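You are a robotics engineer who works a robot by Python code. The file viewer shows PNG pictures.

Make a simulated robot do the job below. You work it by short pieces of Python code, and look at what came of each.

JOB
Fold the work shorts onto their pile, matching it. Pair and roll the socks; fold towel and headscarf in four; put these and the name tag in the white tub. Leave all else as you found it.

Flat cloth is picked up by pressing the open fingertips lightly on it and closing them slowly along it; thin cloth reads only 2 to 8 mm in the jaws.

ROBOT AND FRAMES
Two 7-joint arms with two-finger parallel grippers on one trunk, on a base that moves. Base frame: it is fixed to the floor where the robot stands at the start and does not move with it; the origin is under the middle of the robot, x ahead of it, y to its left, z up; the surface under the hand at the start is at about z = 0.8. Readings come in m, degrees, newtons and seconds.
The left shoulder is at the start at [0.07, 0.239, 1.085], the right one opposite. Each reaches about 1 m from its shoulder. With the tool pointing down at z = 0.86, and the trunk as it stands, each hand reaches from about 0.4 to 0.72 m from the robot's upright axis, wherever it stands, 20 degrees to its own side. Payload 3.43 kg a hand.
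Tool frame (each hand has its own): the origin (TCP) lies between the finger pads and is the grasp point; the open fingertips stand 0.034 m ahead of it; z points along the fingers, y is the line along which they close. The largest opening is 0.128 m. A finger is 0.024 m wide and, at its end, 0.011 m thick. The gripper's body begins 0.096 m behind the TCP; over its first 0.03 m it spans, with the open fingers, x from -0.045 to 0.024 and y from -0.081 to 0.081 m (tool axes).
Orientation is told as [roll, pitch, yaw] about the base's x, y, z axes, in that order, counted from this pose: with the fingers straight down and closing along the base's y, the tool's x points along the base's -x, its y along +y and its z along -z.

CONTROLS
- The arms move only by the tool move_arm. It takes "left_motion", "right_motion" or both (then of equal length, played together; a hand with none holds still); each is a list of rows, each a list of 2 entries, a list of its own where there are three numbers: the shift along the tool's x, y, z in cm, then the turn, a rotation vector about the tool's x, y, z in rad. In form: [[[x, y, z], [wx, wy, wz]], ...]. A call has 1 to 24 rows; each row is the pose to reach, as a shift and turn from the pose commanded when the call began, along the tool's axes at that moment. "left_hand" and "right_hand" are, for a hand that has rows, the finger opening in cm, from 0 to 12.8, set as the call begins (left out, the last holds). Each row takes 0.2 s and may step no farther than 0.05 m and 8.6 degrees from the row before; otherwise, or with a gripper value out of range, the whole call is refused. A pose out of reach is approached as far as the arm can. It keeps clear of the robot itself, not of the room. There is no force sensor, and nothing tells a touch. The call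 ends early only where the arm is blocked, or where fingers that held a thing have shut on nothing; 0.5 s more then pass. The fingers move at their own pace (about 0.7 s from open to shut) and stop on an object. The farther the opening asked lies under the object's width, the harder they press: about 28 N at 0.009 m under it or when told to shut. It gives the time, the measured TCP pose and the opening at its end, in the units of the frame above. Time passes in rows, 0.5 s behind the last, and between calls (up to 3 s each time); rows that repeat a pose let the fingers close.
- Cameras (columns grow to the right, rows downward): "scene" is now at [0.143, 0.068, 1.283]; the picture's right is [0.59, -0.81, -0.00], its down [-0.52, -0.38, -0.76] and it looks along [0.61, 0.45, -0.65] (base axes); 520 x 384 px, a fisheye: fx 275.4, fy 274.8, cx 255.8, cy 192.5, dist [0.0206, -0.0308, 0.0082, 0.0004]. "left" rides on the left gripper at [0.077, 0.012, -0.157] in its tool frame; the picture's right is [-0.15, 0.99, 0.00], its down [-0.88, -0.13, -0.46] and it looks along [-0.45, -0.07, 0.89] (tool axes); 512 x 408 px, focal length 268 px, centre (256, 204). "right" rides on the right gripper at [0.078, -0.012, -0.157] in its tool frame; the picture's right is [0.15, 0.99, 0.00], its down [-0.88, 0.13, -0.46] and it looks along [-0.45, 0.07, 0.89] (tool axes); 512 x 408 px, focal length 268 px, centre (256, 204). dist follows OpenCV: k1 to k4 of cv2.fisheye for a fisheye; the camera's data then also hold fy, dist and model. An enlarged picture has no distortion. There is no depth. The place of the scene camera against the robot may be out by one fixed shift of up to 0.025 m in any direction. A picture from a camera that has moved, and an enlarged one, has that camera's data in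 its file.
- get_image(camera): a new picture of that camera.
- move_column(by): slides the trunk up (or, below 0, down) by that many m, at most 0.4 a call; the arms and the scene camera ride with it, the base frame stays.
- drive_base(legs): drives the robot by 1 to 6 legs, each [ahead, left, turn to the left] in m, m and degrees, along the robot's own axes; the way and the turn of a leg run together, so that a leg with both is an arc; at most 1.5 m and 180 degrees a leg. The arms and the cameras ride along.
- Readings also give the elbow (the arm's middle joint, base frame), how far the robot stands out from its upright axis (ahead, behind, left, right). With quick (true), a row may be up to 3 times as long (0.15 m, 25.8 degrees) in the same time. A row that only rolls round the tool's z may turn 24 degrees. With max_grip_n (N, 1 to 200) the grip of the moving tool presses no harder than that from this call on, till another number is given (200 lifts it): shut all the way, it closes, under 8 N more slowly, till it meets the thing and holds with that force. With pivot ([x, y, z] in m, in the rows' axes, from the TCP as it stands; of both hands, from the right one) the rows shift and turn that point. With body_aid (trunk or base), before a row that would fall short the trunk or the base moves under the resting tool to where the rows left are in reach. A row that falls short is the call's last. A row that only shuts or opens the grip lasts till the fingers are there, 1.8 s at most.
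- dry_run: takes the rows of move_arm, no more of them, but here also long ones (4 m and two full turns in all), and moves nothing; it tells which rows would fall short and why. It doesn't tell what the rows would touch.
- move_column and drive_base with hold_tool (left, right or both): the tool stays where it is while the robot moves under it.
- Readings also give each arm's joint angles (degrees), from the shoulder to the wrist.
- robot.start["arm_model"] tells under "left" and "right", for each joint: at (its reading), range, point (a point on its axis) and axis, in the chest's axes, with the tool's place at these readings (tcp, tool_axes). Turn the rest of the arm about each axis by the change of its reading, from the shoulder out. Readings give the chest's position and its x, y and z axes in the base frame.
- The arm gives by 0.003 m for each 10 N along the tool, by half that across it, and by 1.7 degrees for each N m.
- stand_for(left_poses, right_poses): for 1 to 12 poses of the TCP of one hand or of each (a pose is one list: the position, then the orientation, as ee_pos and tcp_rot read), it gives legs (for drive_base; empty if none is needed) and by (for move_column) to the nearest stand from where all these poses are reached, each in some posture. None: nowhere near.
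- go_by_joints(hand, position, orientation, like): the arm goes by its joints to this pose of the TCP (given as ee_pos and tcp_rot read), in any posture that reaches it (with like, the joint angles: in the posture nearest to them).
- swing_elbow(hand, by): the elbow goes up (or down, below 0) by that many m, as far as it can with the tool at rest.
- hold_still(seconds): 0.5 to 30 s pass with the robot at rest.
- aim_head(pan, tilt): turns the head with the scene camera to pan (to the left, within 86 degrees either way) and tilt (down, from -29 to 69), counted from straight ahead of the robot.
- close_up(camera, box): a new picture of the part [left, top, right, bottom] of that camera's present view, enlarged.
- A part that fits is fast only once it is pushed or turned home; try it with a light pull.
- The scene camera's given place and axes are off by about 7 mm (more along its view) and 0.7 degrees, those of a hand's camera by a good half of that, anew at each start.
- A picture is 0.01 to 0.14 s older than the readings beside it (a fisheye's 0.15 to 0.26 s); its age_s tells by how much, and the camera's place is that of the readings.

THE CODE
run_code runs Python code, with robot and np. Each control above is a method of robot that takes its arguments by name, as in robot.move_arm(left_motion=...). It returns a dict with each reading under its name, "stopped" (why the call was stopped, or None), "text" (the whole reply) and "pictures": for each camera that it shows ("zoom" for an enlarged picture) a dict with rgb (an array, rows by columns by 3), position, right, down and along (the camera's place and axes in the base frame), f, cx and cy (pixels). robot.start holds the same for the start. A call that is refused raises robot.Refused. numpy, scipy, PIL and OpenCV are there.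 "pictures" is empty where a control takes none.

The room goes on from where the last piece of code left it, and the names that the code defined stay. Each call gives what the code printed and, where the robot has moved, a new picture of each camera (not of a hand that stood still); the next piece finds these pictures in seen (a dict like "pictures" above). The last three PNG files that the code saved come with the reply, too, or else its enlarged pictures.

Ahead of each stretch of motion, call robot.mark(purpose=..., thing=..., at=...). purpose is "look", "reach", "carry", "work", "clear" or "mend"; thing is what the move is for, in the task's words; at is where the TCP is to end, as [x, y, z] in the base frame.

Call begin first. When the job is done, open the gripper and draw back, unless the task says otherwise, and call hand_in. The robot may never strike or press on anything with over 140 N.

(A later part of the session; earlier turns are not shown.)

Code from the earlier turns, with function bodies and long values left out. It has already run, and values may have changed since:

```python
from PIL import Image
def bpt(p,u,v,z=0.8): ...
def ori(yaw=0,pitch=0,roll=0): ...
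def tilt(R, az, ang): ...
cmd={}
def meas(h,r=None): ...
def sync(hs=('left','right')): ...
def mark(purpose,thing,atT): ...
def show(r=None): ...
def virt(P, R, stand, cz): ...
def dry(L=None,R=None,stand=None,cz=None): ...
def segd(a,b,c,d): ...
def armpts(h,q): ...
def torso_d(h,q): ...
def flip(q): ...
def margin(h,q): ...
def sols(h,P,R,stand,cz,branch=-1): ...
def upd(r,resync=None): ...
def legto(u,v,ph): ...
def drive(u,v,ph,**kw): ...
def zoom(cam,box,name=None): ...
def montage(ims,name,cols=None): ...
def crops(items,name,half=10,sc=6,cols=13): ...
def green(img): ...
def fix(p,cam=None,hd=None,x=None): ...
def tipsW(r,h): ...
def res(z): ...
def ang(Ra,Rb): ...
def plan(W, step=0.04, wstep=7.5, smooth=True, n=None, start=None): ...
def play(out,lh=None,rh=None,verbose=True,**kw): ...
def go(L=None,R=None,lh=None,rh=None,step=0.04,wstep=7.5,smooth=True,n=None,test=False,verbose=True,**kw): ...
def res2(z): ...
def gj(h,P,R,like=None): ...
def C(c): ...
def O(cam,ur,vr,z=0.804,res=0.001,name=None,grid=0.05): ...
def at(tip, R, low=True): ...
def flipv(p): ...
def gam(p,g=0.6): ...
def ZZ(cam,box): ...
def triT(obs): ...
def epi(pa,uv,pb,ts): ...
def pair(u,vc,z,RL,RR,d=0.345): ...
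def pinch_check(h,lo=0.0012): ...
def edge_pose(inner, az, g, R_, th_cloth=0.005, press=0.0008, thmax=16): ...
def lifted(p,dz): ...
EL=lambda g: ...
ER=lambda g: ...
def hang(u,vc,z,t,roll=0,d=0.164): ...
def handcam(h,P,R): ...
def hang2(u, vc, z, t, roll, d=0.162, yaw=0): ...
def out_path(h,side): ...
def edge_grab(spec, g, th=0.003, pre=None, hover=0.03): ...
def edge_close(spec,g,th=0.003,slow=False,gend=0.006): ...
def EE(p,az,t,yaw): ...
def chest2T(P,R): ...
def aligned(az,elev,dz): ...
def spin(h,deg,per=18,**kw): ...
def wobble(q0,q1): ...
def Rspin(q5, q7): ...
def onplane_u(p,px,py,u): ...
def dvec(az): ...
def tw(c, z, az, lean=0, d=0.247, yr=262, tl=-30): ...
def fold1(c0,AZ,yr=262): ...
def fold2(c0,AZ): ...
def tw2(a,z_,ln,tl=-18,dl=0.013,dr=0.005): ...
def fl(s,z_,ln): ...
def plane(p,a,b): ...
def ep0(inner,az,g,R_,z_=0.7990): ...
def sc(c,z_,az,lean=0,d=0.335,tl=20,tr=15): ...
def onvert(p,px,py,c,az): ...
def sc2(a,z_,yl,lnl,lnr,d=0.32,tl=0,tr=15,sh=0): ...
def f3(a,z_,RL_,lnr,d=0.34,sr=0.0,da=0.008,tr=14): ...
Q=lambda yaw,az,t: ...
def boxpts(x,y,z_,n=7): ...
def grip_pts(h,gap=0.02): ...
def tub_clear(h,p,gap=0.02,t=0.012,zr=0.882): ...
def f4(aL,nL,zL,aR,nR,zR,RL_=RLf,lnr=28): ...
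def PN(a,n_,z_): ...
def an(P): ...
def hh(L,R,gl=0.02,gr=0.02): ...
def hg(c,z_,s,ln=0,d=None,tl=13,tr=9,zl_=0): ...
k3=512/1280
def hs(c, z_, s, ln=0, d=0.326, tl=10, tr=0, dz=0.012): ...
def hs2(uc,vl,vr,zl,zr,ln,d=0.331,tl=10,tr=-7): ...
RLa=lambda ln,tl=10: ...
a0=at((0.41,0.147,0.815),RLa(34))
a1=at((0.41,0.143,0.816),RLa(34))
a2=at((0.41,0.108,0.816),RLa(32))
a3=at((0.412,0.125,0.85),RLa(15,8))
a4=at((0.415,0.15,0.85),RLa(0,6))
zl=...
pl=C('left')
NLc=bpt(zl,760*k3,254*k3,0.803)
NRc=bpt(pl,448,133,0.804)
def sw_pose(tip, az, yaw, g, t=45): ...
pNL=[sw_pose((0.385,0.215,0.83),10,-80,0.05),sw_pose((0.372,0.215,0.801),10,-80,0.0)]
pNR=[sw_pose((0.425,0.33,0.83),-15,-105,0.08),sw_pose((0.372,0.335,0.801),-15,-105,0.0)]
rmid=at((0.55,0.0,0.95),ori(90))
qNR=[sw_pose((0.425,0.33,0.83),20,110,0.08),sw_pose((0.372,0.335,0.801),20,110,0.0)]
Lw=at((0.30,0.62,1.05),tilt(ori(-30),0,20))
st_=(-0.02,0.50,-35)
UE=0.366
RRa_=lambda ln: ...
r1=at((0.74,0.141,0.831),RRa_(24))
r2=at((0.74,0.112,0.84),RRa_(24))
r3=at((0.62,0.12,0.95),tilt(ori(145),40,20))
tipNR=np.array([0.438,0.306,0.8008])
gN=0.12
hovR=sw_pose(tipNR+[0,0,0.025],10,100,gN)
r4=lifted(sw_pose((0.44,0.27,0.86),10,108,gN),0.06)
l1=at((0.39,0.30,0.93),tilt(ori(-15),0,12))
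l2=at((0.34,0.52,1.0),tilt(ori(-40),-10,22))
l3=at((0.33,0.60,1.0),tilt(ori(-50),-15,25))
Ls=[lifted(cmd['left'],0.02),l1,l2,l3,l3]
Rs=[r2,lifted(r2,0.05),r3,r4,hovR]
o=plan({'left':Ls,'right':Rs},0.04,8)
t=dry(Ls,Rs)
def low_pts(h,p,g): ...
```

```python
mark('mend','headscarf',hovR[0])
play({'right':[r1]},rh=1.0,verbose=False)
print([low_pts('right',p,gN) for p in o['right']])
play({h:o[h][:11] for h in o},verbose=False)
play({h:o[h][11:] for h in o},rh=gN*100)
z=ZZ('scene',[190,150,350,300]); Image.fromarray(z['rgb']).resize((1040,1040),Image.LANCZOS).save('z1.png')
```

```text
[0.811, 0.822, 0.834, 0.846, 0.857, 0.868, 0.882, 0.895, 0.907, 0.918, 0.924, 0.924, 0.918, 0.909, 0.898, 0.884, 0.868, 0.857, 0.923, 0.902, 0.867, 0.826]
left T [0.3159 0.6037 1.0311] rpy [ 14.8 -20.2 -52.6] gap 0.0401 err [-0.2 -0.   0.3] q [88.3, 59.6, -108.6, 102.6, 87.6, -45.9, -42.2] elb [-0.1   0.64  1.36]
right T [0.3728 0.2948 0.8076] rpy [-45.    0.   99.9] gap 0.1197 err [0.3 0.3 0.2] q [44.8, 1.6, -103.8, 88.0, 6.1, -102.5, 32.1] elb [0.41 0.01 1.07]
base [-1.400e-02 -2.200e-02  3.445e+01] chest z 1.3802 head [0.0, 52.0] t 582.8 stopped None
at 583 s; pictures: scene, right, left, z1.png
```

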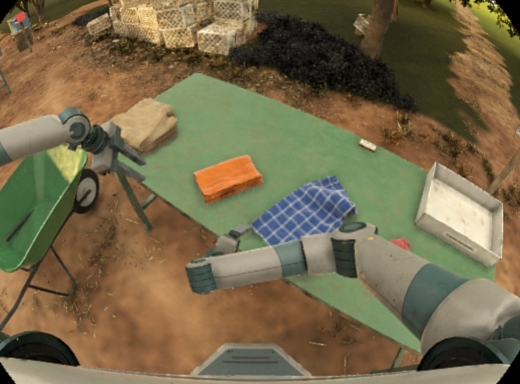

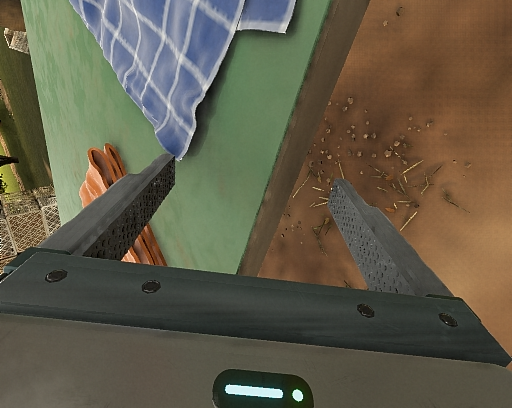

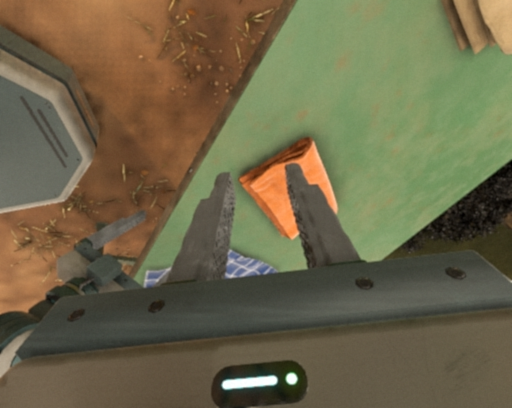

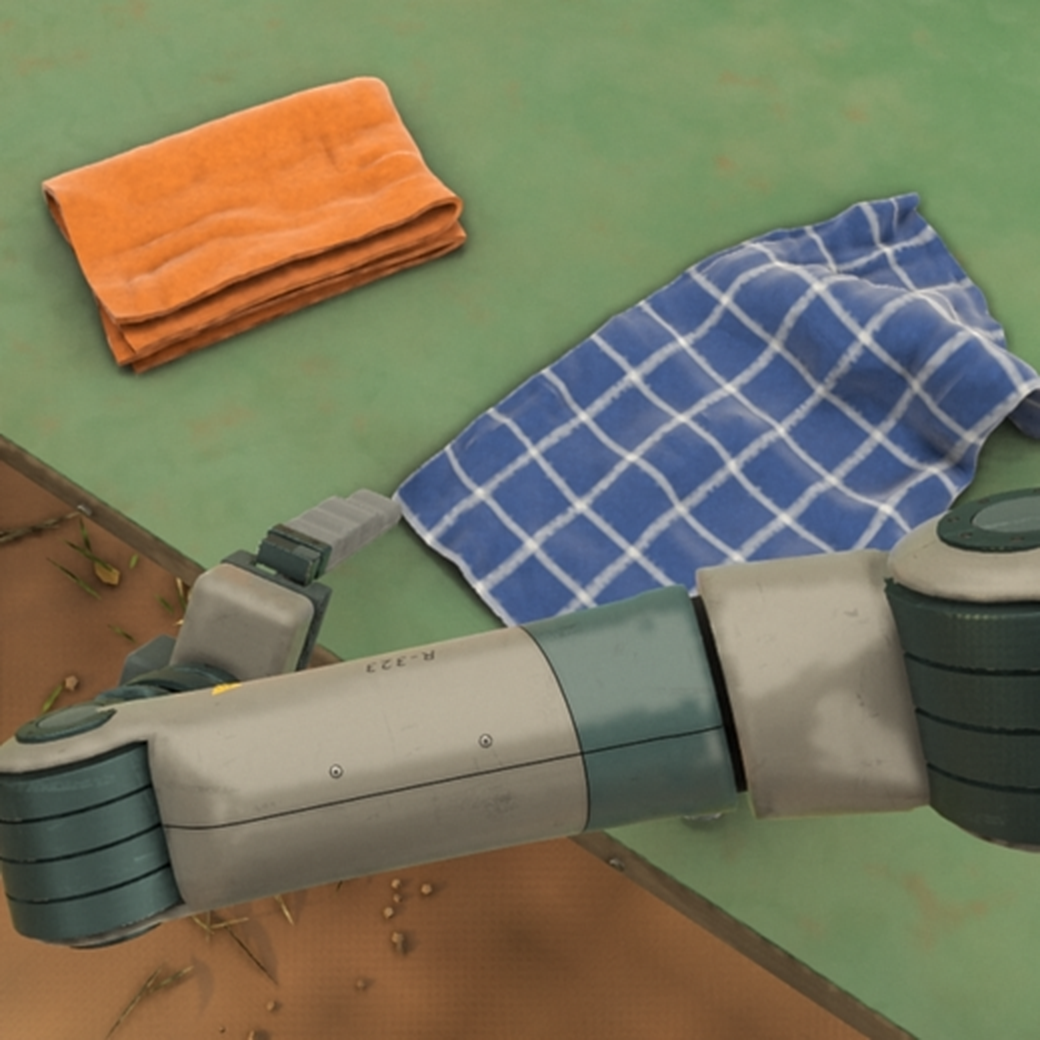

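```python
pr=C('right')
print('NR',triT([(z,392/2,496/2),(pr,178,161)]),bpt(z,392/2,496/2,0.804),bpt(pr,178,161,0.804))
print('edges',bpt(z,428/2,540/2,0.805).round(3),bpt(z,447/2,447/2,0.804).round(3),'NL',bpt(pr,285,33,0.803).round(3))
print('table edge',[bpt(pr,x,y,0.8005).round(4).tolist() for x,y in((237,270),(290,120),(330,0))])
zr=ZZ('right',[130,0,350,200]); Image.fromarray(zr['rgb']).resize((1024,816),Image.LANCZOS).save('z1.png')
```

```text
NR (array([0.4704, 0.3176, 0.8029]), 1.8) [0.47070173 0.31588389 0.804     ] [0.46799486 0.31801519 0.804     ]
edges [0.46  0.285 0.805] [0.513 0.309 0.804] NL [0.39  0.202 0.803]
table edge [[0.372, 0.3668, 0.8005], [0.3711, 0.2394, 0.8005], [0.3719, 0.1847, 0.8005]]
at 583 s; pictures: z1.png
```

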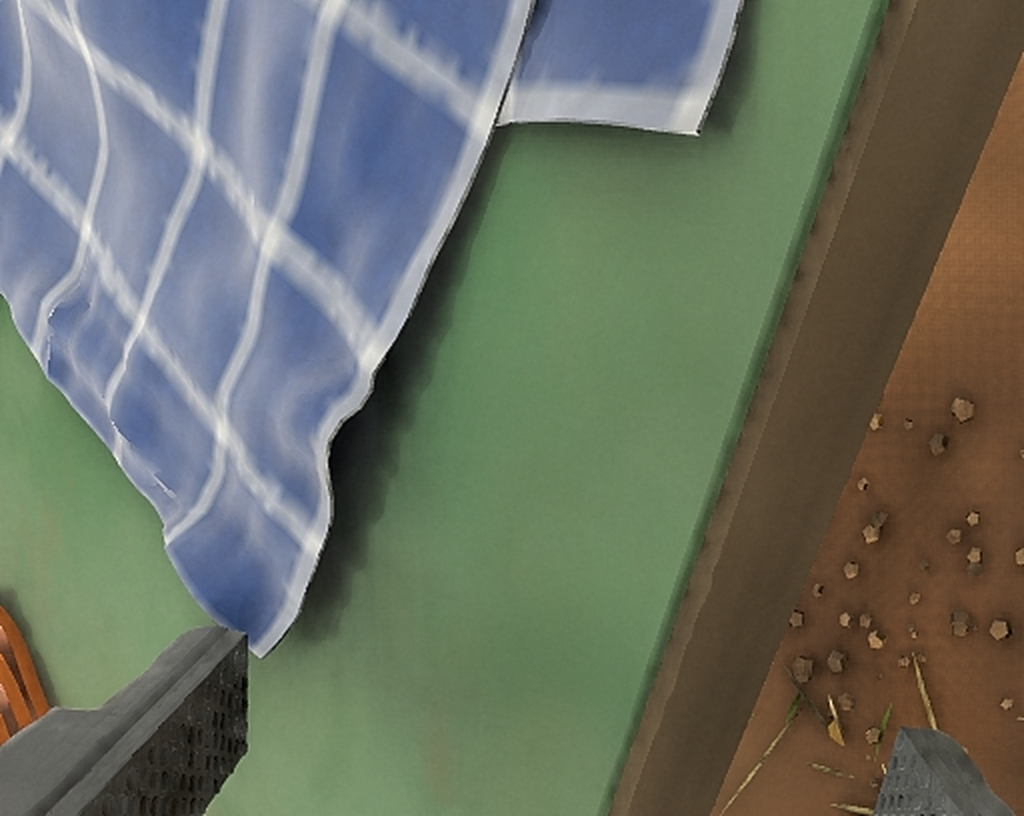

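```python
Rd=tilt(ori(100),10,22)
d0=at((0.497,0.2965,0.803),Rd); d1=at((0.381,0.2965,0.803),Rd)
pre=at((0.46,0.30,0.865),tilt(ori(100),10,36))
tg=np.array([UE,0.297,0.802]); pS=sw_pose(tg,8,98,0.0); back=(pS[0]-pS[1][:,2]*0.042+[0,0,0.002],pS[1])
t=dry(None,[pre,lifted(d0,0.02),d0,d1,lifted(d1,0.022),back,pS]); print(t,[low_pts('right',p,0.12) for p in(pre,)])
if t.startswith('every'):
    mark('mend','headscarf',d1[0])
    play({'right':[lifted(cmd['right'],0.02),lifted(cmd['right'],0.045)]},rh=0.4,verbose=False)
    go(R=[pre,lifted(d0,0.018),d0+(0.01,)],verbose=True)
    go(R=[d1],step=0.02,verbose=False)
    go(R=[(d1[0]+[-0.008,0,0.02],d1[1]),back],verbose=False)
    play({'right':[back]},rh=5.0)
    zr=ZZ('right',[130,40,390,240]); Image.fromarray(zr['rgb']).resize((1024,816),Image.LANCZOS).save('z1.png')
```

```text
every row is in reach [0.823]
left T [0.3155 0.6039 1.0311] rpy [ 14.8 -20.2 -52.6] gap 0.0401 err [-0.7  0.2  0.3] q [88.3, 59.7, -108.6, 102.6, 87.7, -45.8, -42.3] elb [-0.1   0.64  1.36]
right T [0.4846 0.2954 0.8374] rpy [-22.1   0.1  99.9] gap 0.0036 err [0.2 1.1 2.9] q [52.4, 13.3, -87.9, 87.7, 31.7, -86.9, 13.1] elb [ 0.49 -0.04  1.12]
base [-1.400e-02 -2.200e-02  3.445e+01] chest z 1.3803 head [0.0, 52.0] t 585.4 stopped None
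left T [0.3161 0.6038 1.0308] rpy [ 14.8 -20.2 -52.6] gap 0.0401 err [-0.   0.1 -0. ] q [88.2, 59.5, -108.6, 102.5, 87.6, -45.8, -42.2] elb [-0.1   0.65  1.36]
right T [0.3129 0.29   0.8584] rpy [-44.9   0.1  98.1] gap 0.0498 err [0.1 0.4 0.7] q [45.5, -2.7, -104.4, 95.6, 9.4, -115.0, 35.9] elb [0.39 0.03 1.08]
base [-1.400e-02 -2.200e-02  3.445e+01] chest z 1.3806 head [0.0, 52.0] t 589.2 stopped None
at 589 s; pictures: scene, right, z1.png
```

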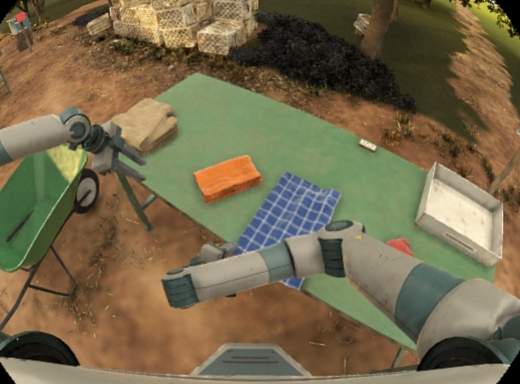

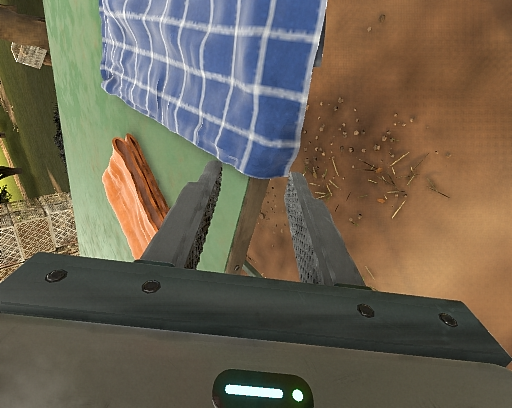

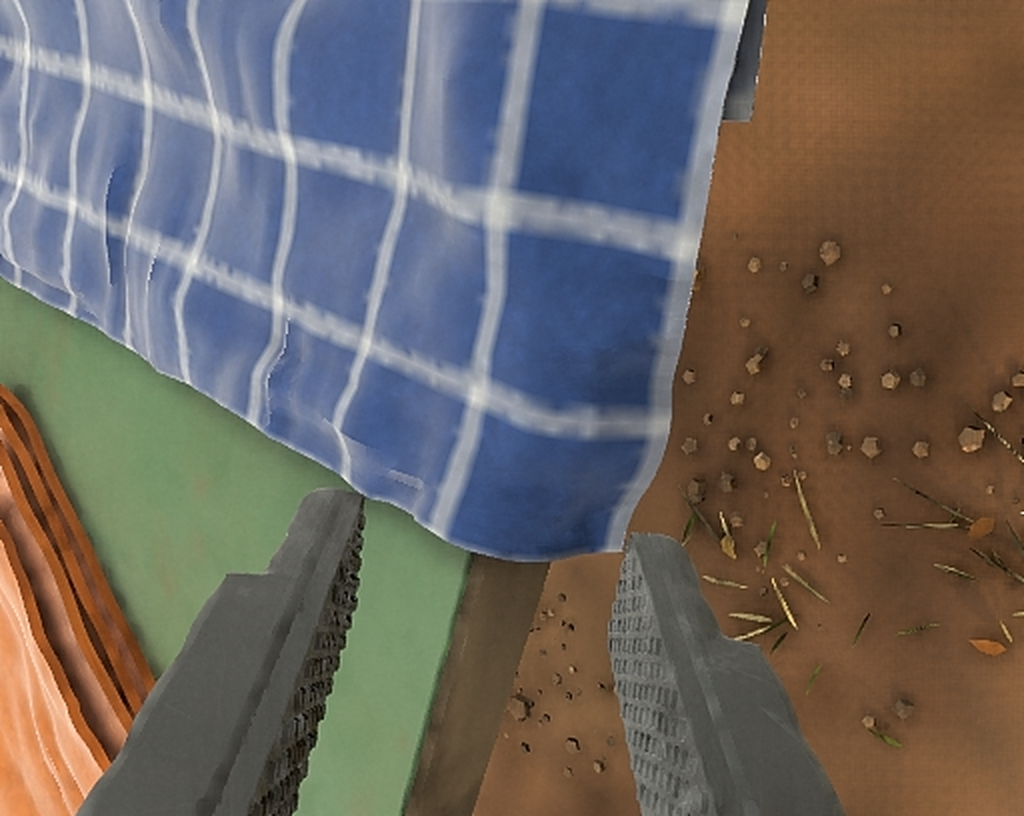

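```python
cn=bpt(zr,622/2,552/2,0.80); s1_=bpt(zr,440/2,535/2,0.803); print(cn,s1_,bpt(zr,668/2,420/2,0.802))
tg=np.array([0.3645,cn[1]-0.013,0.8015]); pS=sw_pose(tg,8,98,0.0)
mark('reach','headscarf',pS[0])
go(R=[pS],step=0.022,verbose=False)
zr0=ZZ('right',[176,110,336,240])
play({'right':[pS]},rh=0,max_grip_n=30)
zr=ZZ('right',[176,110,336,240]); montage([zr0,zr],'z1.png')
```

```text
[0.32999168 0.29210652 0.8       ] [0.37899178 0.31418163 0.803     ] [0.32896676 0.26135277 0.802     ]
left T [0.316  0.6039 1.0308] rpy [ 14.8 -20.2 -52.6] gap 0.0401 err [-0.1  0.2 -0. ] q [88.2, 59.5, -108.6, 102.5, 87.7, -45.8, -42.3] elb [-0.1   0.65  1.36]
right T [0.3413 0.2764 0.8259] rpy [-45.3   0.   98.1] gap 0.0 err [0.6 0.7 0.4] q [44.7, 0.7, -105.6, 93.2, 7.4, -109.6, 36.1] elb [0.4  0.01 1.07]
base [-1.400e-02 -2.200e-02  3.445e+01] chest z 1.3806 head [0.0, 52.0] t 591.0 stopped None
at 591 s; pictures: scene, right, z1.png
```

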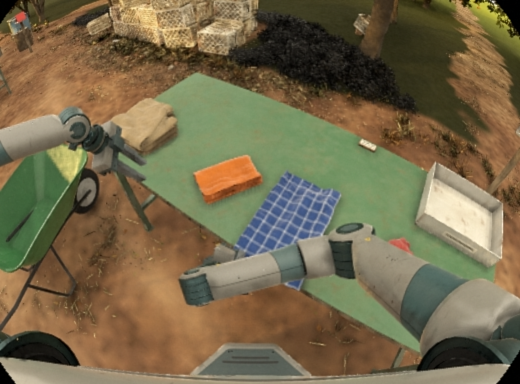

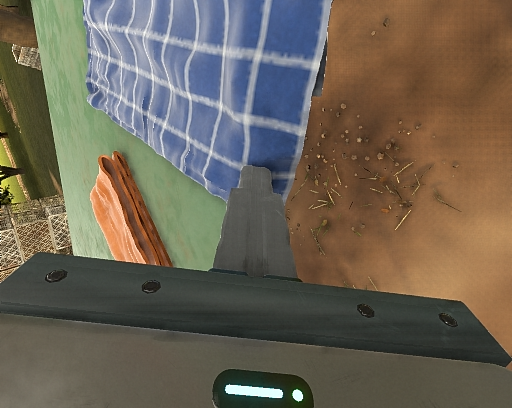

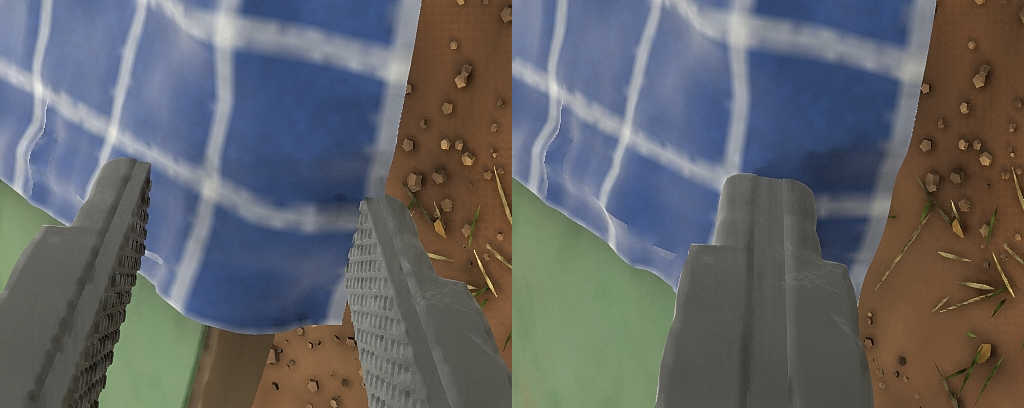

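```python
zl=ZZ('left',[110,215,280,300]); Image.fromarray(zl['rgb']).resize((1024,816),Image.LANCZOS).save('z1.png')
zs=ZZ('scene',[215,215,325,300]); Image.fromarray(zs['rgb']).resize((900,900),Image.LANCZOS).save('z2.png')
zq=ZZ('right',[190,0,390,230]); Image.fromarray(zq['rgb']).resize((1024,816),Image.LANCZOS).save('z3.png')
# corner: on its ray, one cell from the first stripe
S1=bpt(zr0,182,303,0.803); print(S1)
for zz_ in(0.80,0.79,0.785,0.78,0.775,0.77):
    P=bpt(zr0,337,324,zz_); print(zz_,P.round(4),np.linalg.norm(P-S1).round(4))
```

```text
[0.37816181 0.31263021 0.803     ]
0.8 [0.3323 0.2887 0.8   ] 0.0518
0.79 [0.338 0.296 0.79 ] 0.0454
0.785 [0.3409 0.2996 0.785 ] 0.0434
0.78 [0.3438 0.3033 0.78  ] 0.0424
0.775 [0.3466 0.3069 0.775 ] 0.0425
0.77 [0.3495 0.3106 0.77  ] 0.0437
at 591 s; pictures: z1.png, z2.png, z3.png
```

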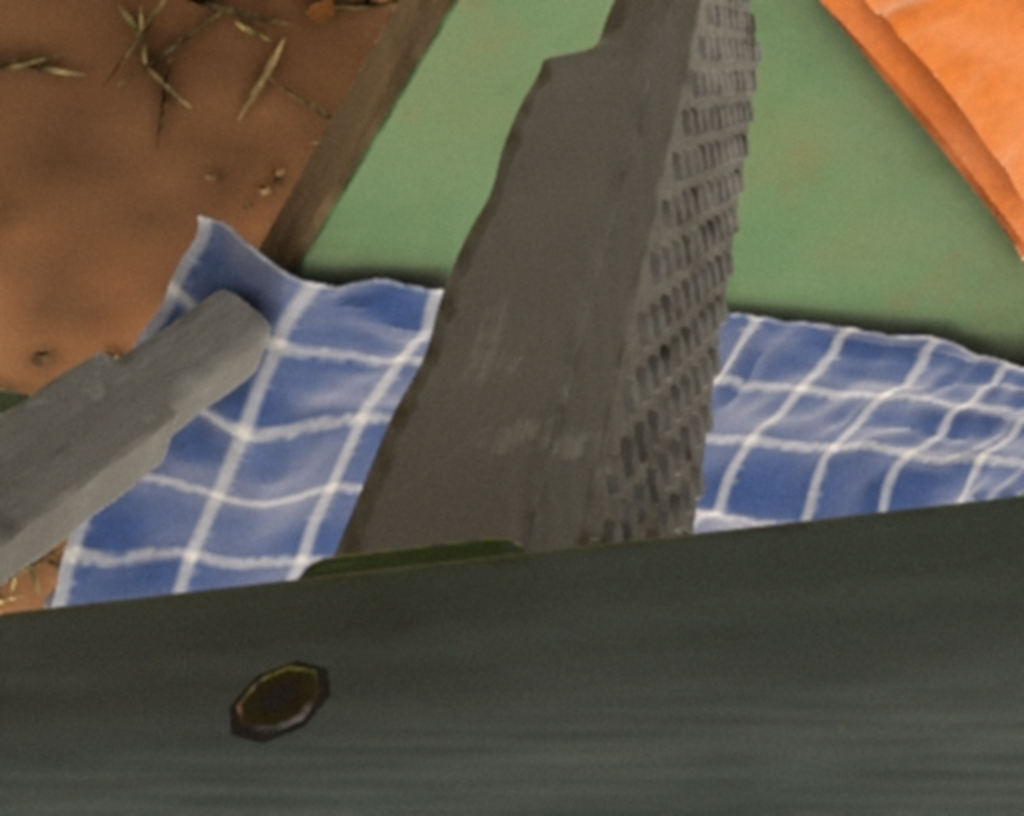

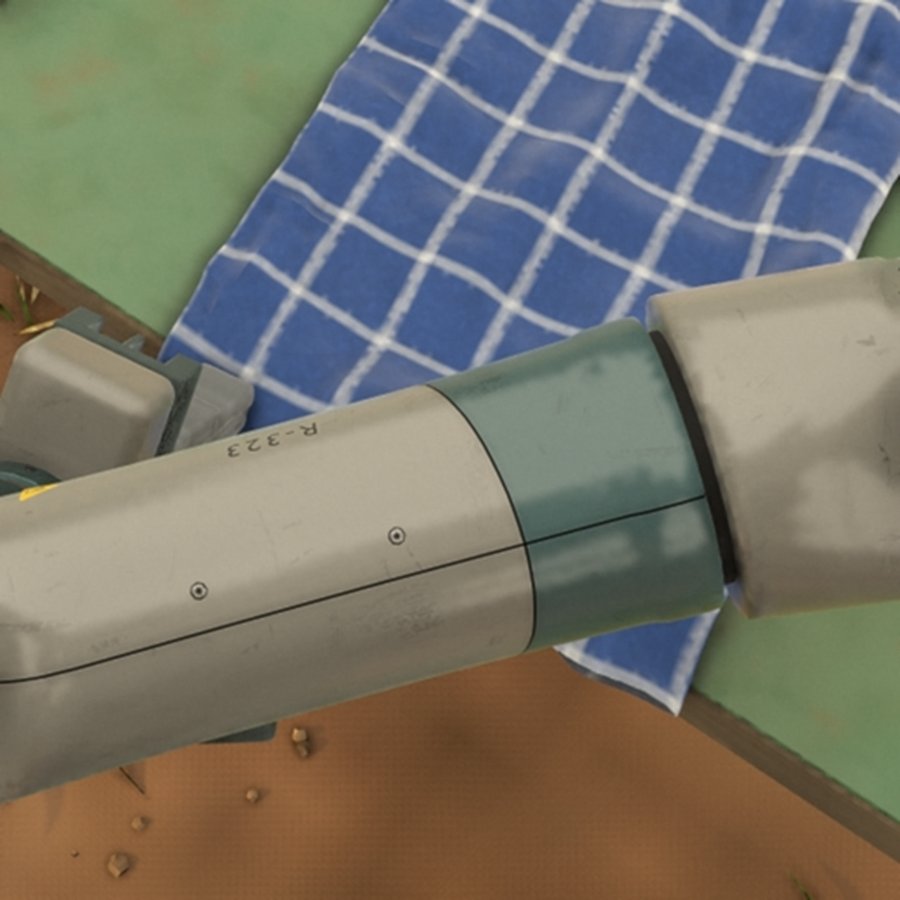

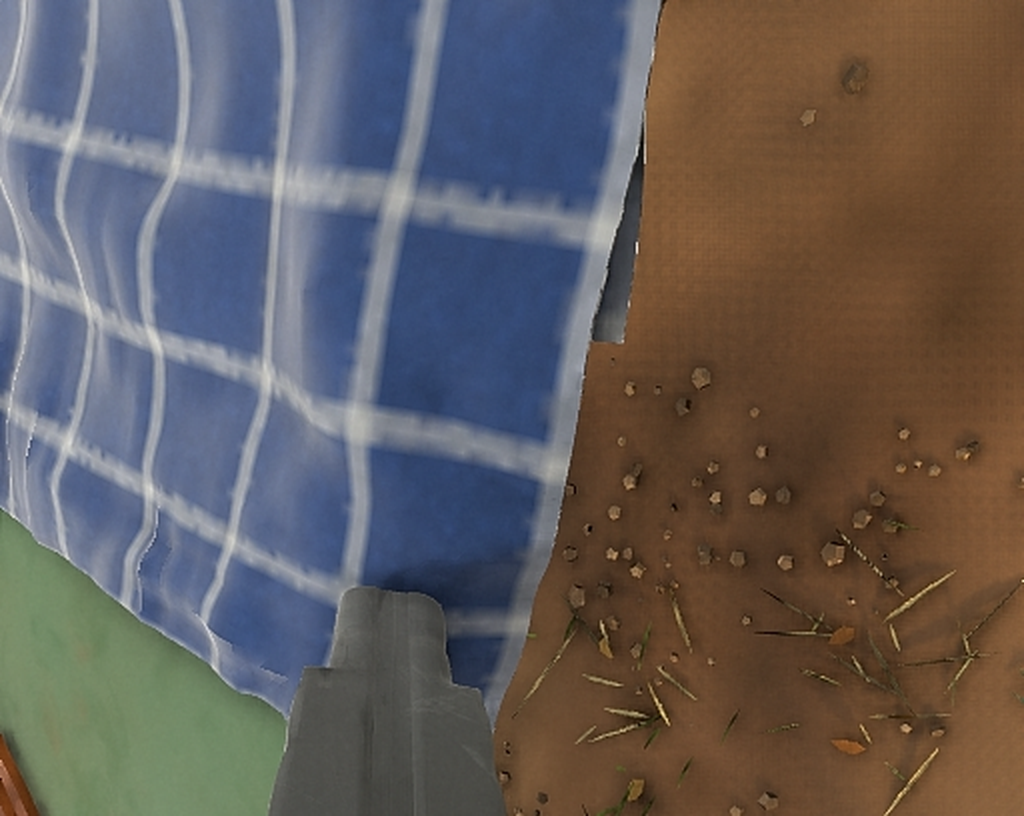

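```python
print(triT([(zl,100,108),(zr0,337,324)]),triT([(zl,152.5,143),(zr0,182,303)]))
for az,t_ in((8,62),(8,70),(25,65),(25,75),(40,70),(-10,65)):
    p=sw_pose((0.363,0.293,0.793),az,az+90,0.0,t_); b=(p[0]-p[1][:,2]*0.045,p[1])
    print(az,t_,'R',dry(None,[back,b,p])[:110])
for az,t_ in((-10,70),(-30,70),(-30,80)):
    p=sw_pose((0.363,0.296,0.793),az,az-90,0.0,t_); b=(p[0]-p[1][:,2]*0.045,p[1])
    print(az,t_,'L',dry([b,b,p],[at((0.42,0.0,0.95),tilt(ori(60),20,30))]*3)[:110])
```

```text
(array([0.3454, 0.3042, 0.7791]), 3.2) (array([0.3754, 0.3097, 0.8063]), 0.8)
8 62 R every row is in reach
8 70 R every row is in reach
25 65 R every row is in reach
25 75 R every row is in reach
40 70 R every row is in reach
-10 65 R right hand would fall short: row 2, 3 (row 2: the arm would meet the robot's body; short by 0.014 m and 10.0 d
-10 70 L right hand would fall short: row 1, 2, 3 (row 1: joint 4, 6 at its end (1 is at the shoulder); short by 0.059 
-30 70 L right hand would fall short: row 1, 2, 3 (row 1: joint 4, 6 at its end (1 is at the shoulder); short by 0.059 
-30 80 L right hand would fall short: row 1, 2, 3 (row 1: joint 4, 6 at its end (1 is at the shoulder); short by 0.059
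at 591 s; pictures: scene
```

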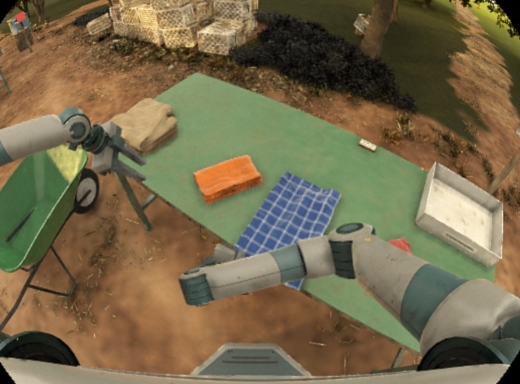

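```python
pS=sw_pose((0.361,0.292,0.794),15,105,0.0,74); b=(pS[0]-pS[1][:,2]*0.04,pS[1])
b0=(cmd['right'][0]-cmd['right'][1][:,2]*0.035+[-0.012,0,0],tilt(ori(101),11,55))
t=dry(None,[b0,b,pS]); print(t)
if t.startswith('every'):
    mark('mend','headscarf',pS[0])
    go(R=[b0],verbose=False); go(R=[b,pS+(0.02,)],rh=6.0,verbose=False)
    zr0=ZZ('right',[176,110,336,240])
    Image.fromarray(zr0['rgb']).resize((1024,816),Image.LANCZOS).save('z1.png'); show()
```

```text
every row is in reach
!! clock: 593.0
left_ee_pos: [0.0576, 0.6791, 1.031]
left_tcp_rot: [14.8, -20.2, -29.7]
left_finger_gap: 0.0401
left_joint angles: [88.4, 59.4, -108.6, 102.5, 87.6, -46.0, -42.1]
left_elbow: [-0.341, 0.556, 1.363]
right_ee_pos: [0.1652, 0.3665, 0.8274]
right_tcp_rot: [-65.6, -0.1, 126.0]
right_finger_gap: 0.0603
right_joint angles: [55.7, -20.2, -142.1, 85.1, 27.3, -115.6, 66.6]
right_elbow: [0.256, 0.255, 1.136]
right hand out of reach, approached as far as the arm can: row 2 (row 2: the arm would meet the robot's body; short by 0.006 m and 3.0 degrees)
right joints allow a turn about the tool's
left T [0.3168 0.6034 1.031 ] rpy [ 14.8 -20.2 -52.6] gap 0.0401 err [ 0.7 -0.3  0.2] q [88.4, 59.4, -108.6, 102.5, 87.6, -46.0, -42.1] elb [-0.1   0.64  1.36]
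right T [0.2946 0.2736 0.8274] rpy [-6.560e+01 -1.000e-01  1.032e+02] gap 0.0603 err [-34.9 -10.   24. ] q [55.7, -20.2, -142.1, 85.1, 27.3, -115.6, 66.6] elb [0.33 0.14 1.14]
base [-1.400e-02 -2.200e-02  3.445e+01] chest z 1.3796 head [0.0, 52.0] t 593.0 stopped None
Traceback (most recent call last):
  File "code211", line 6, in <module>
    go(R=[b0],verbose=False); go(R=[b,pS+(0.02,)],rh=6.0,verbose=False)
                              ~~^^^^^^^^^^^^^^^^^^^^^^^^^^^^^^^^^^^^^^^
  File "code14", line 53, in go
    return play(out,lh,rh,verbose,**kw)
  File "code14", line 42, in play
    print('!!',r['text'][:600]); show(); raise RuntimeError('move fell short or was stopped')
                                         ^^^^^^^^^^^^^^^^^^^^^^^^^^^^^^^^^^^^^^^^^^^^^^^^^^^^
RuntimeError: move fell short or was stopped
at 593 s; pictures: scene, right
```

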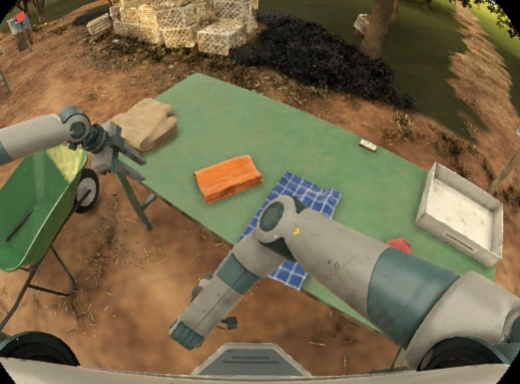

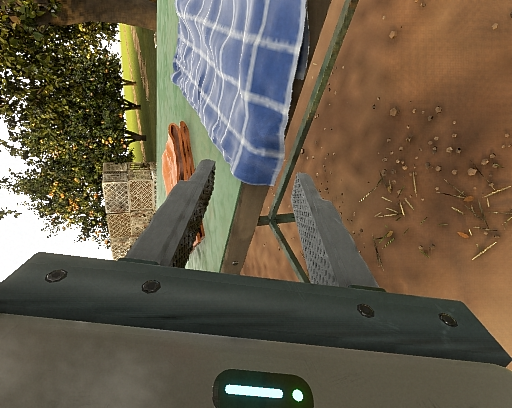

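```python
sync(('right',))
pS=sw_pose((0.361,0.291,0.793),16,106,0.0,68); m=sw_pose((0.342,0.286,0.80),15,105,0.0,66)
t=dry(None,[m,pS]); print(t)
if t.startswith('every'):
    go(R=[m,pS],step=0.018)
    zr0=ZZ('right',[176,110,336,240]); zl=ZZ('left',[110,215,280,300]); montage([zr0,zl],'z1.png')
```

```text
every row is in reach
left T [0.3161 0.6038 1.0307] rpy [ 14.8 -20.2 -52.6] gap 0.0401 err [-0.   0.1 -0.1] q [88.2, 59.5, -108.6, 102.5, 87.6, -45.8, -42.2] elb [-0.1   0.65  1.36]
right T [0.3301 0.2819 0.8058] rpy [-67.8  -0.  106. ] gap 0.0603 err [-0.6 -0.5  0.1] q [51.6, -14.1, -138.1, 80.5, 13.3, -112.7, 57.5] elb [0.35 0.1  1.11]
base [-1.400e-02 -2.200e-02  3.445e+01] chest z 1.3806 head [0.0, 52.0] t 594.2 stopped None
at 594 s; pictures: scene, right, z1.png
```

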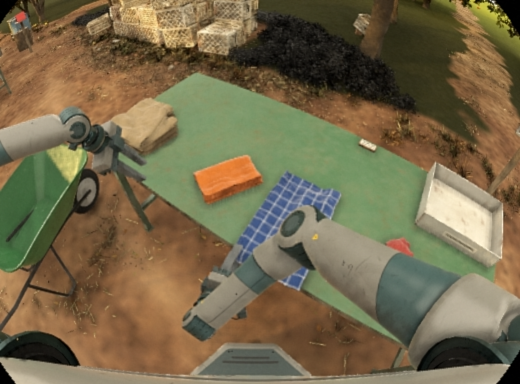

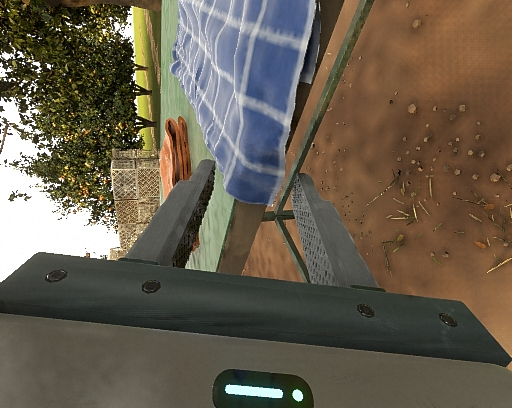

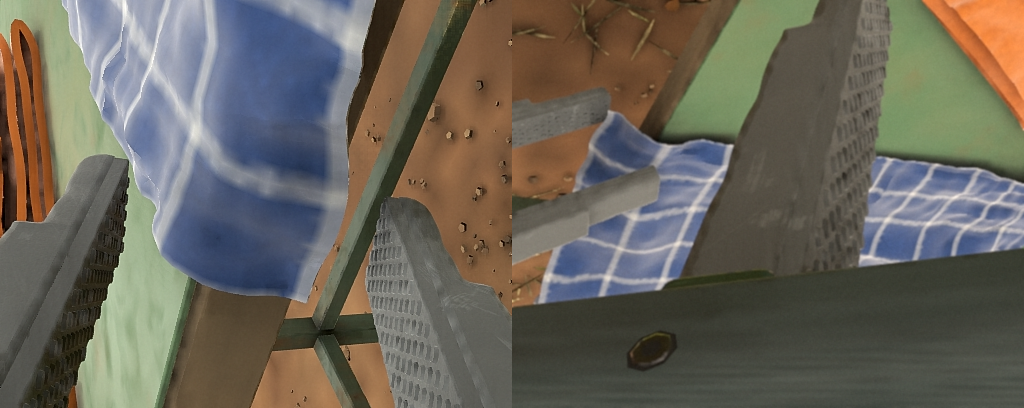

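```python
pS=(pS[0]+[0.003,0.001,0.001],pS[1])
play({'right':[pS]},verbose=False)
play({'right':[pS]},rh=0,max_grip_n=30)
zr0=ZZ('right',[186,120,326,230]); zl=ZZ('left',[110,215,280,300]); montage([zr0,zl],'z1.png')
```

```text
left T [0.3153 0.6035 1.0312] rpy [ 14.8 -20.2 -52.6] gap 0.0401 err [-0.8 -0.2  0.4] q [88.3, 59.5, -108.6, 102.4, 87.7, -45.9, -42.2] elb [-0.1   0.65  1.36]
right T [0.3321 0.2831 0.8092] rpy [-6.830e+01  1.000e-01  1.058e+02] gap 0.0029 err [-1.6 -0.2  2.5] q [51.2, -13.3, -136.7, 80.6, 11.5, -113.3, 56.0] elb [0.36 0.09 1.1 ]
base [-1.400e-02 -2.200e-02  3.445e+01] chest z 1.3802 head [0.0, 52.0] t 595.6 stopped None
at 596 s; pictures: scene, right, z1.png
```

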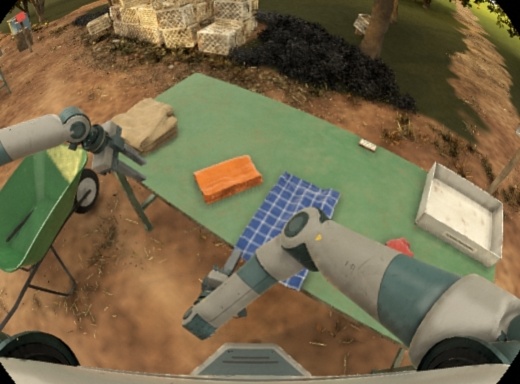

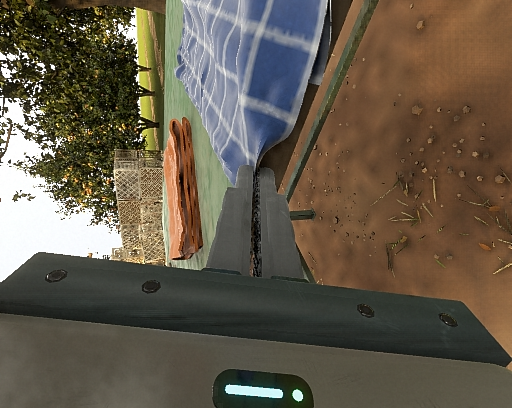

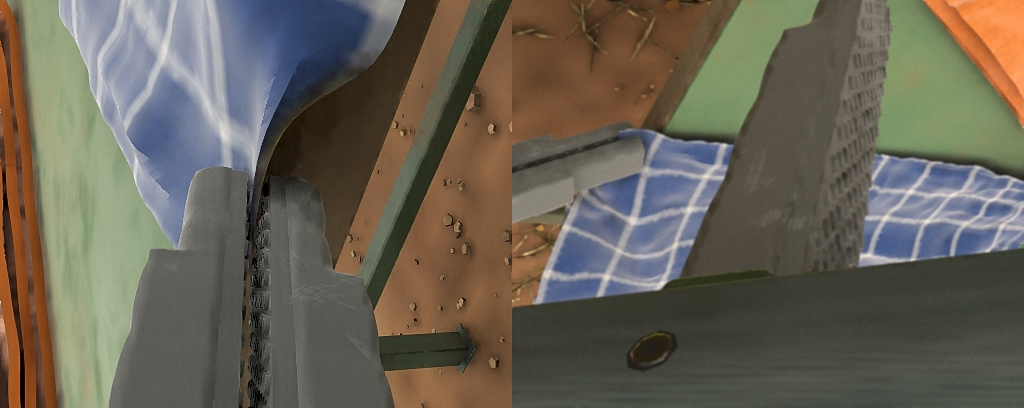

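```python
Rs=[sw_pose((0.362,0.291,0.825),16,106,0.0,62),sw_pose((0.40,0.255,0.91),14,92,0.0,42),at((0.47,0.17,0.985),tilt(ori(55),15,22)),at((0.515,0.125,1.0),tilt(ori(25),15,12))]
t=dry(None,Rs); print(t)
if t.startswith('every'):
    mark('mend','headscarf',Rs[-1][0])
    go(R=Rs,step=0.03)
    z=ZZ('scene',[200,150,360,310]); Image.fromarray(z['rgb']).resize((1040,1040),Image.LANCZOS).save('z1.png')
```

```text
every row is in reach
left T [0.3163 0.6034 1.0309] rpy [ 14.8 -20.2 -52.6] gap 0.0401 err [ 0.2 -0.3  0.1] q [88.2, 59.6, -108.6, 102.5, 87.8, -45.8, -42.4] elb [-0.1   0.64  1.36]
right T [0.5077 0.1226 1.0326] rpy [ -2.  -11.7  25.5] gap 0.0021 err [-0.4 -0.6 -0.7] q [72.5, 41.3, -88.4, 125.2, 61.8, -92.0, 93.0] elb [ 0.59 -0.21  1.28]
base [-1.400e-02 -2.200e-02  3.445e+01] chest z 1.3802 head [0.0, 52.0] t 599.8 stopped None
at 600 s; pictures: scene, right, z1.png
```

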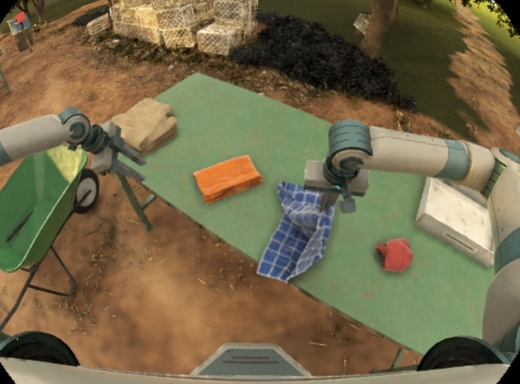

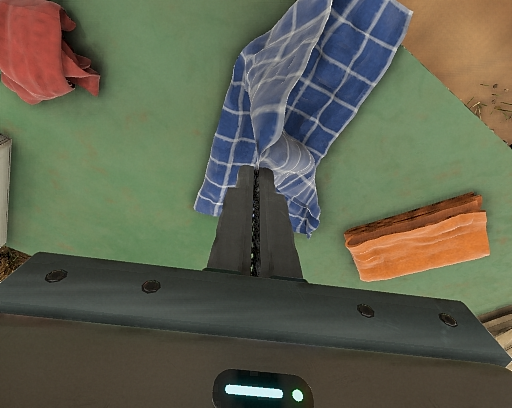

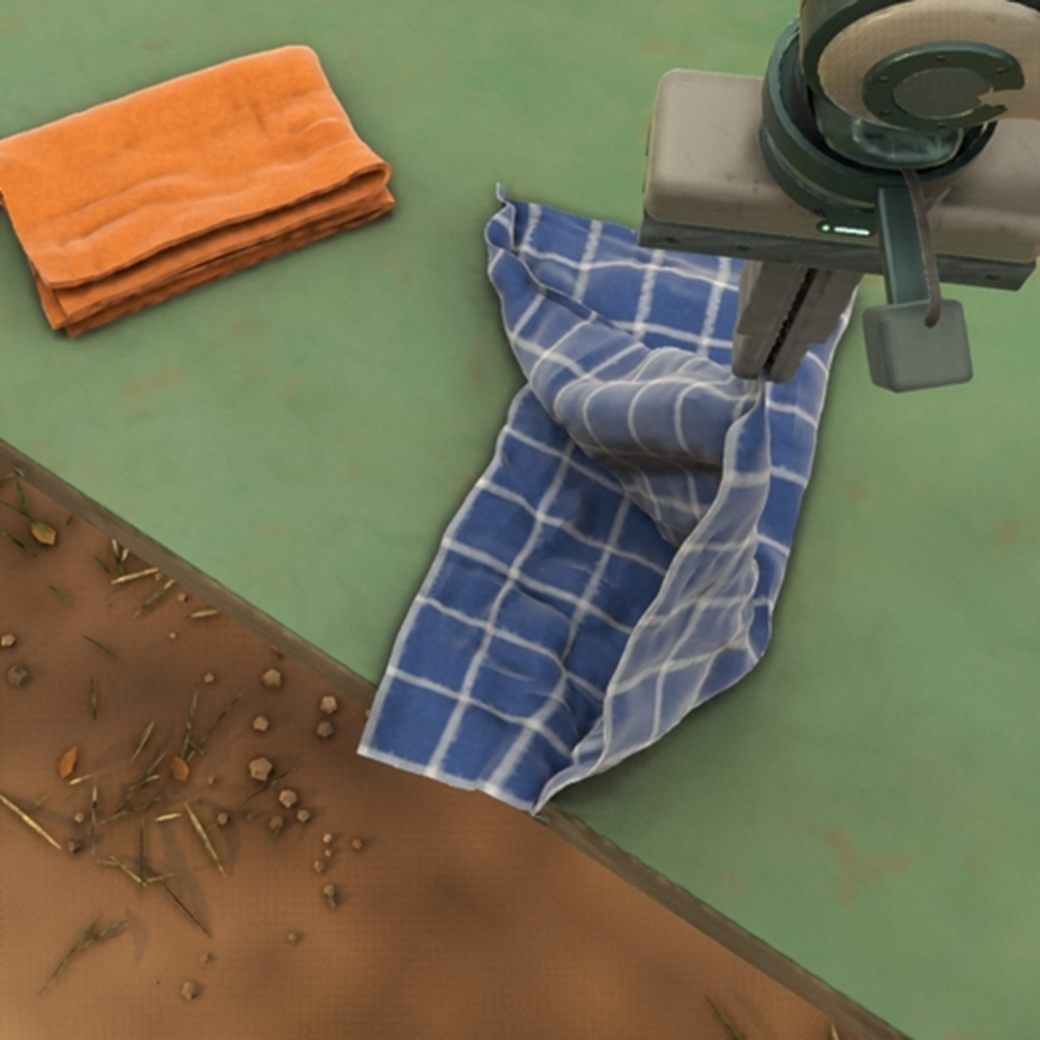

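```python
zr=ZZ('right',[340,0,440,80]); montage([zr],'z1.png')
pr=C('right'); print('NL',triT([(z,358/2,752/2),(pr,413,12)]))
print('side1',bpt(z,390/2,665/2,0.803).round(3),'edge1',bpt(z,432/2,773/2,0.798).round(3),'edge2',bpt(z,488/2,790/2,0.80).round(3))
for az,t_ in((0,68),(-15,68),(15,68),(15,75)):
    p=sw_pose((0.362,0.19,0.794),az,az-90,0.0,t_); b=(p[0]-p[1][:,2]*0.05,p[1]); m=at((0.30,0.36,0.92),tilt(ori(az-75),az,45))
    o=plan({'left':[m,b,p]}); idx=np.linspace(0,len(o['left'])-1,min(24,len(o['left']))).round().astype(int)
    print(az,t_,len(o['left']),dry([o['left'][i] for i in idx])[:200])
```

```text
NL (array([0.3477, 0.2062, 0.8033]), 1.5)
side1 [0.394 0.22  0.803] edge1 [0.362 0.174 0.798] edge2 [0.37  0.147 0.8  ]
0 68 14 every row is in reach
-15 68 13 every row is in reach
15 68 14 every row is in reach
15 75 15 every row is in reach
at 600 s; pictures: scene, z1.png
```

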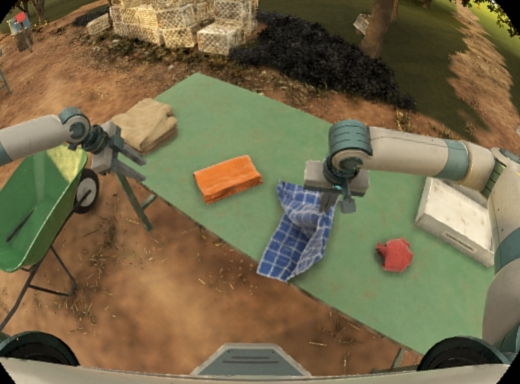

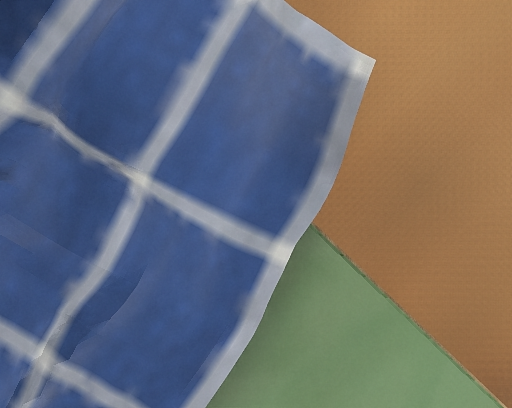

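```python
p=sw_pose((0.3645,0.198,0.8025),-10,-100,0.0,64); b=(p[0]-p[1][:,2]*0.05,p[1]); m=at((0.30,0.36,0.92),tilt(ori(-85),-10,45))
o=plan({'left':[m,b,p+(0.02,)]}); t=dry(o['left']); print(t)
if t.startswith('every'):
    mark('reach','headscarf',p[0])
    play(o,lh=4.6,verbose=False)
    zl0=ZZ('left',[176,110,336,240]); Image.fromarray(zl0['rgb']).resize((1024,816),Image.LANCZOS).save('z1.png'); show()
```

```text
every row is in reach
left T [0.3341 0.2029 0.817 ] rpy [ 64.    0.1 -99.9] gap 0.0462 err [-0.3 -0.4 -0.4] q [29.7, 32.9, -99.2, 107.7, -44.6, -43.2, -2.2] elb [-0.07  0.49  1.05]
right T [0.5081 0.1218 1.0324] rpy [ -2.  -11.6  25.6] gap 0.0021 err [-0.1 -1.4 -0.9] q [72.6, 41.3, -88.4, 125.1, 61.9, -92.0, 92.8] elb [ 0.59 -0.2   1.28]
base [-1.400e-02 -2.200e-02  3.445e+01] chest z 1.3796 head [0.0, 52.0] t 604.1 stopped None
at 604 s; pictures: scene, left, z1.png
```

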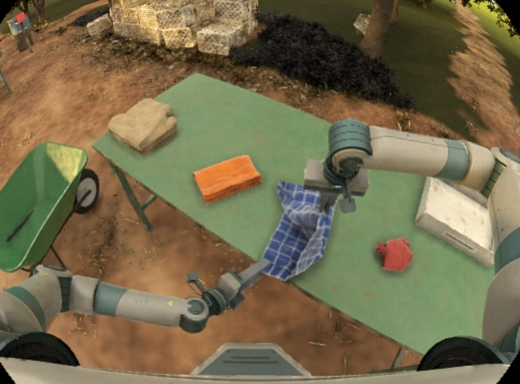

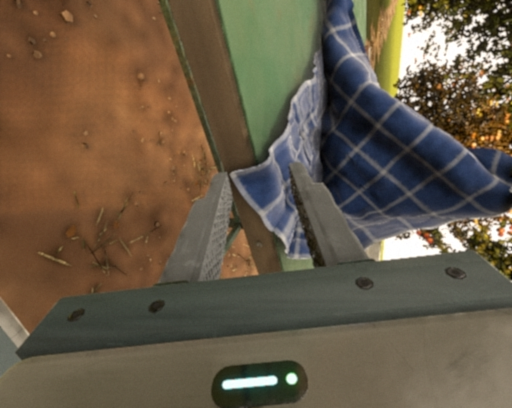

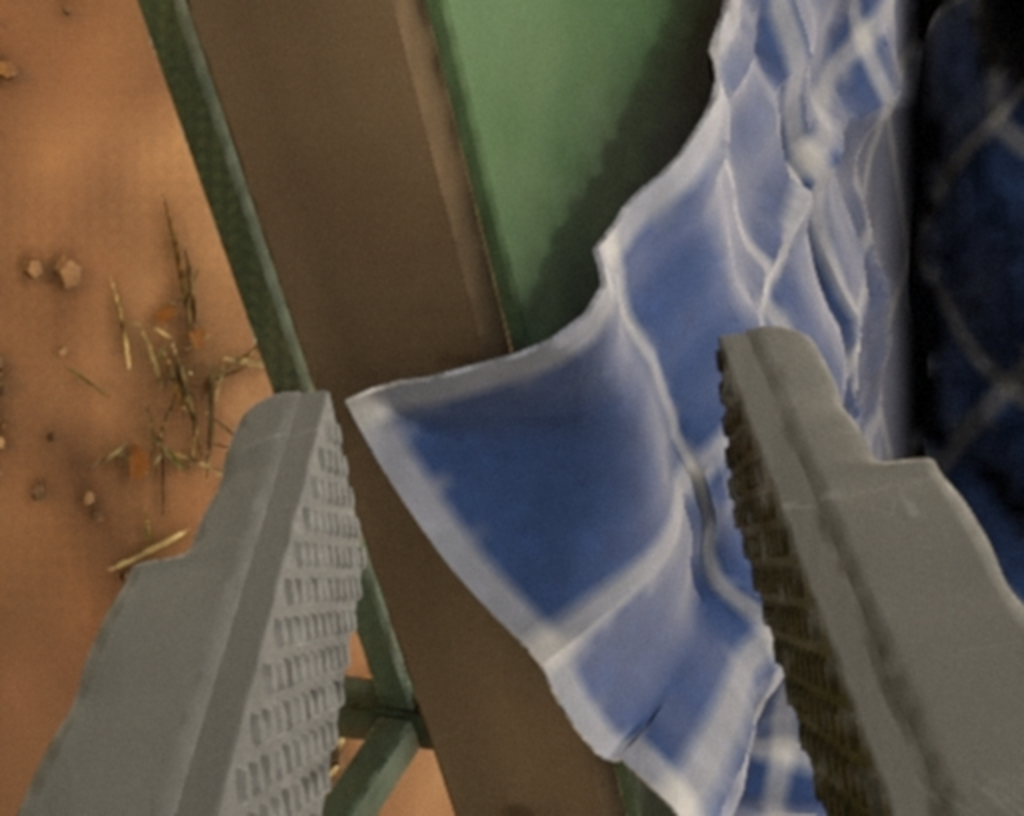

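```python
Cn=triT([(zl0,347/2,400/2),(z,358/2,752/2),(zr,376,61)]); print(Cn, triT([(zl0,548/2,660/2),(z,432/2,773/2)]))
P,Rr=meas('left'); print('tool frame',((Cn[0]-P)@Rr).round(4))
```

```text
(array([0.349 , 0.2114, 0.7901]), 26.0) (array([0.3591, 0.172 , 0.8023]), 6.1)
tool frame [ 0.0109 -0.0184  0.0237]
at 604 s; pictures: none, as the robot has not moved
```

```python
p=sw_pose((0.366,0.202,0.7995),-8,-98,0.0,74)
t=dry([p]); print(t)
if t.startswith('every'):
    go(L=[p],verbose=False)
    zl0=ZZ('left',[186,120,326,230])
    play({'left':[p]},lh=0,max_grip_n=30)
    zl=ZZ('left',[186,120,326,230]); zr=ZZ('right',[340,0,460,90]); montage([zl0,zl,zr],'z1.png')
```

```text
every row is in reach
left T [0.3344 0.2066 0.8113] rpy [ 74.5  -0.2 -97.9] gap 0.0019 err [0.7 0.  2.4] q [21.8, 32.1, -93.0, 100.2, -69.5, -40.1, 15.1] elb [-0.1   0.46  1.03]
right T [0.508  0.1217 1.0323] rpy [ -2.  -11.6  25.6] gap 0.0021 err [-0.2 -1.5 -1. ] q [72.5, 41.3, -88.4, 125.0, 61.9, -91.9, 92.8] elb [ 0.59 -0.2   1.28]
base [-1.400e-02 -2.200e-02  3.445e+01] chest z 1.3797 head [0.0, 52.0] t 606.0 stopped None
at 606 s; pictures: scene, left, z1.png
```

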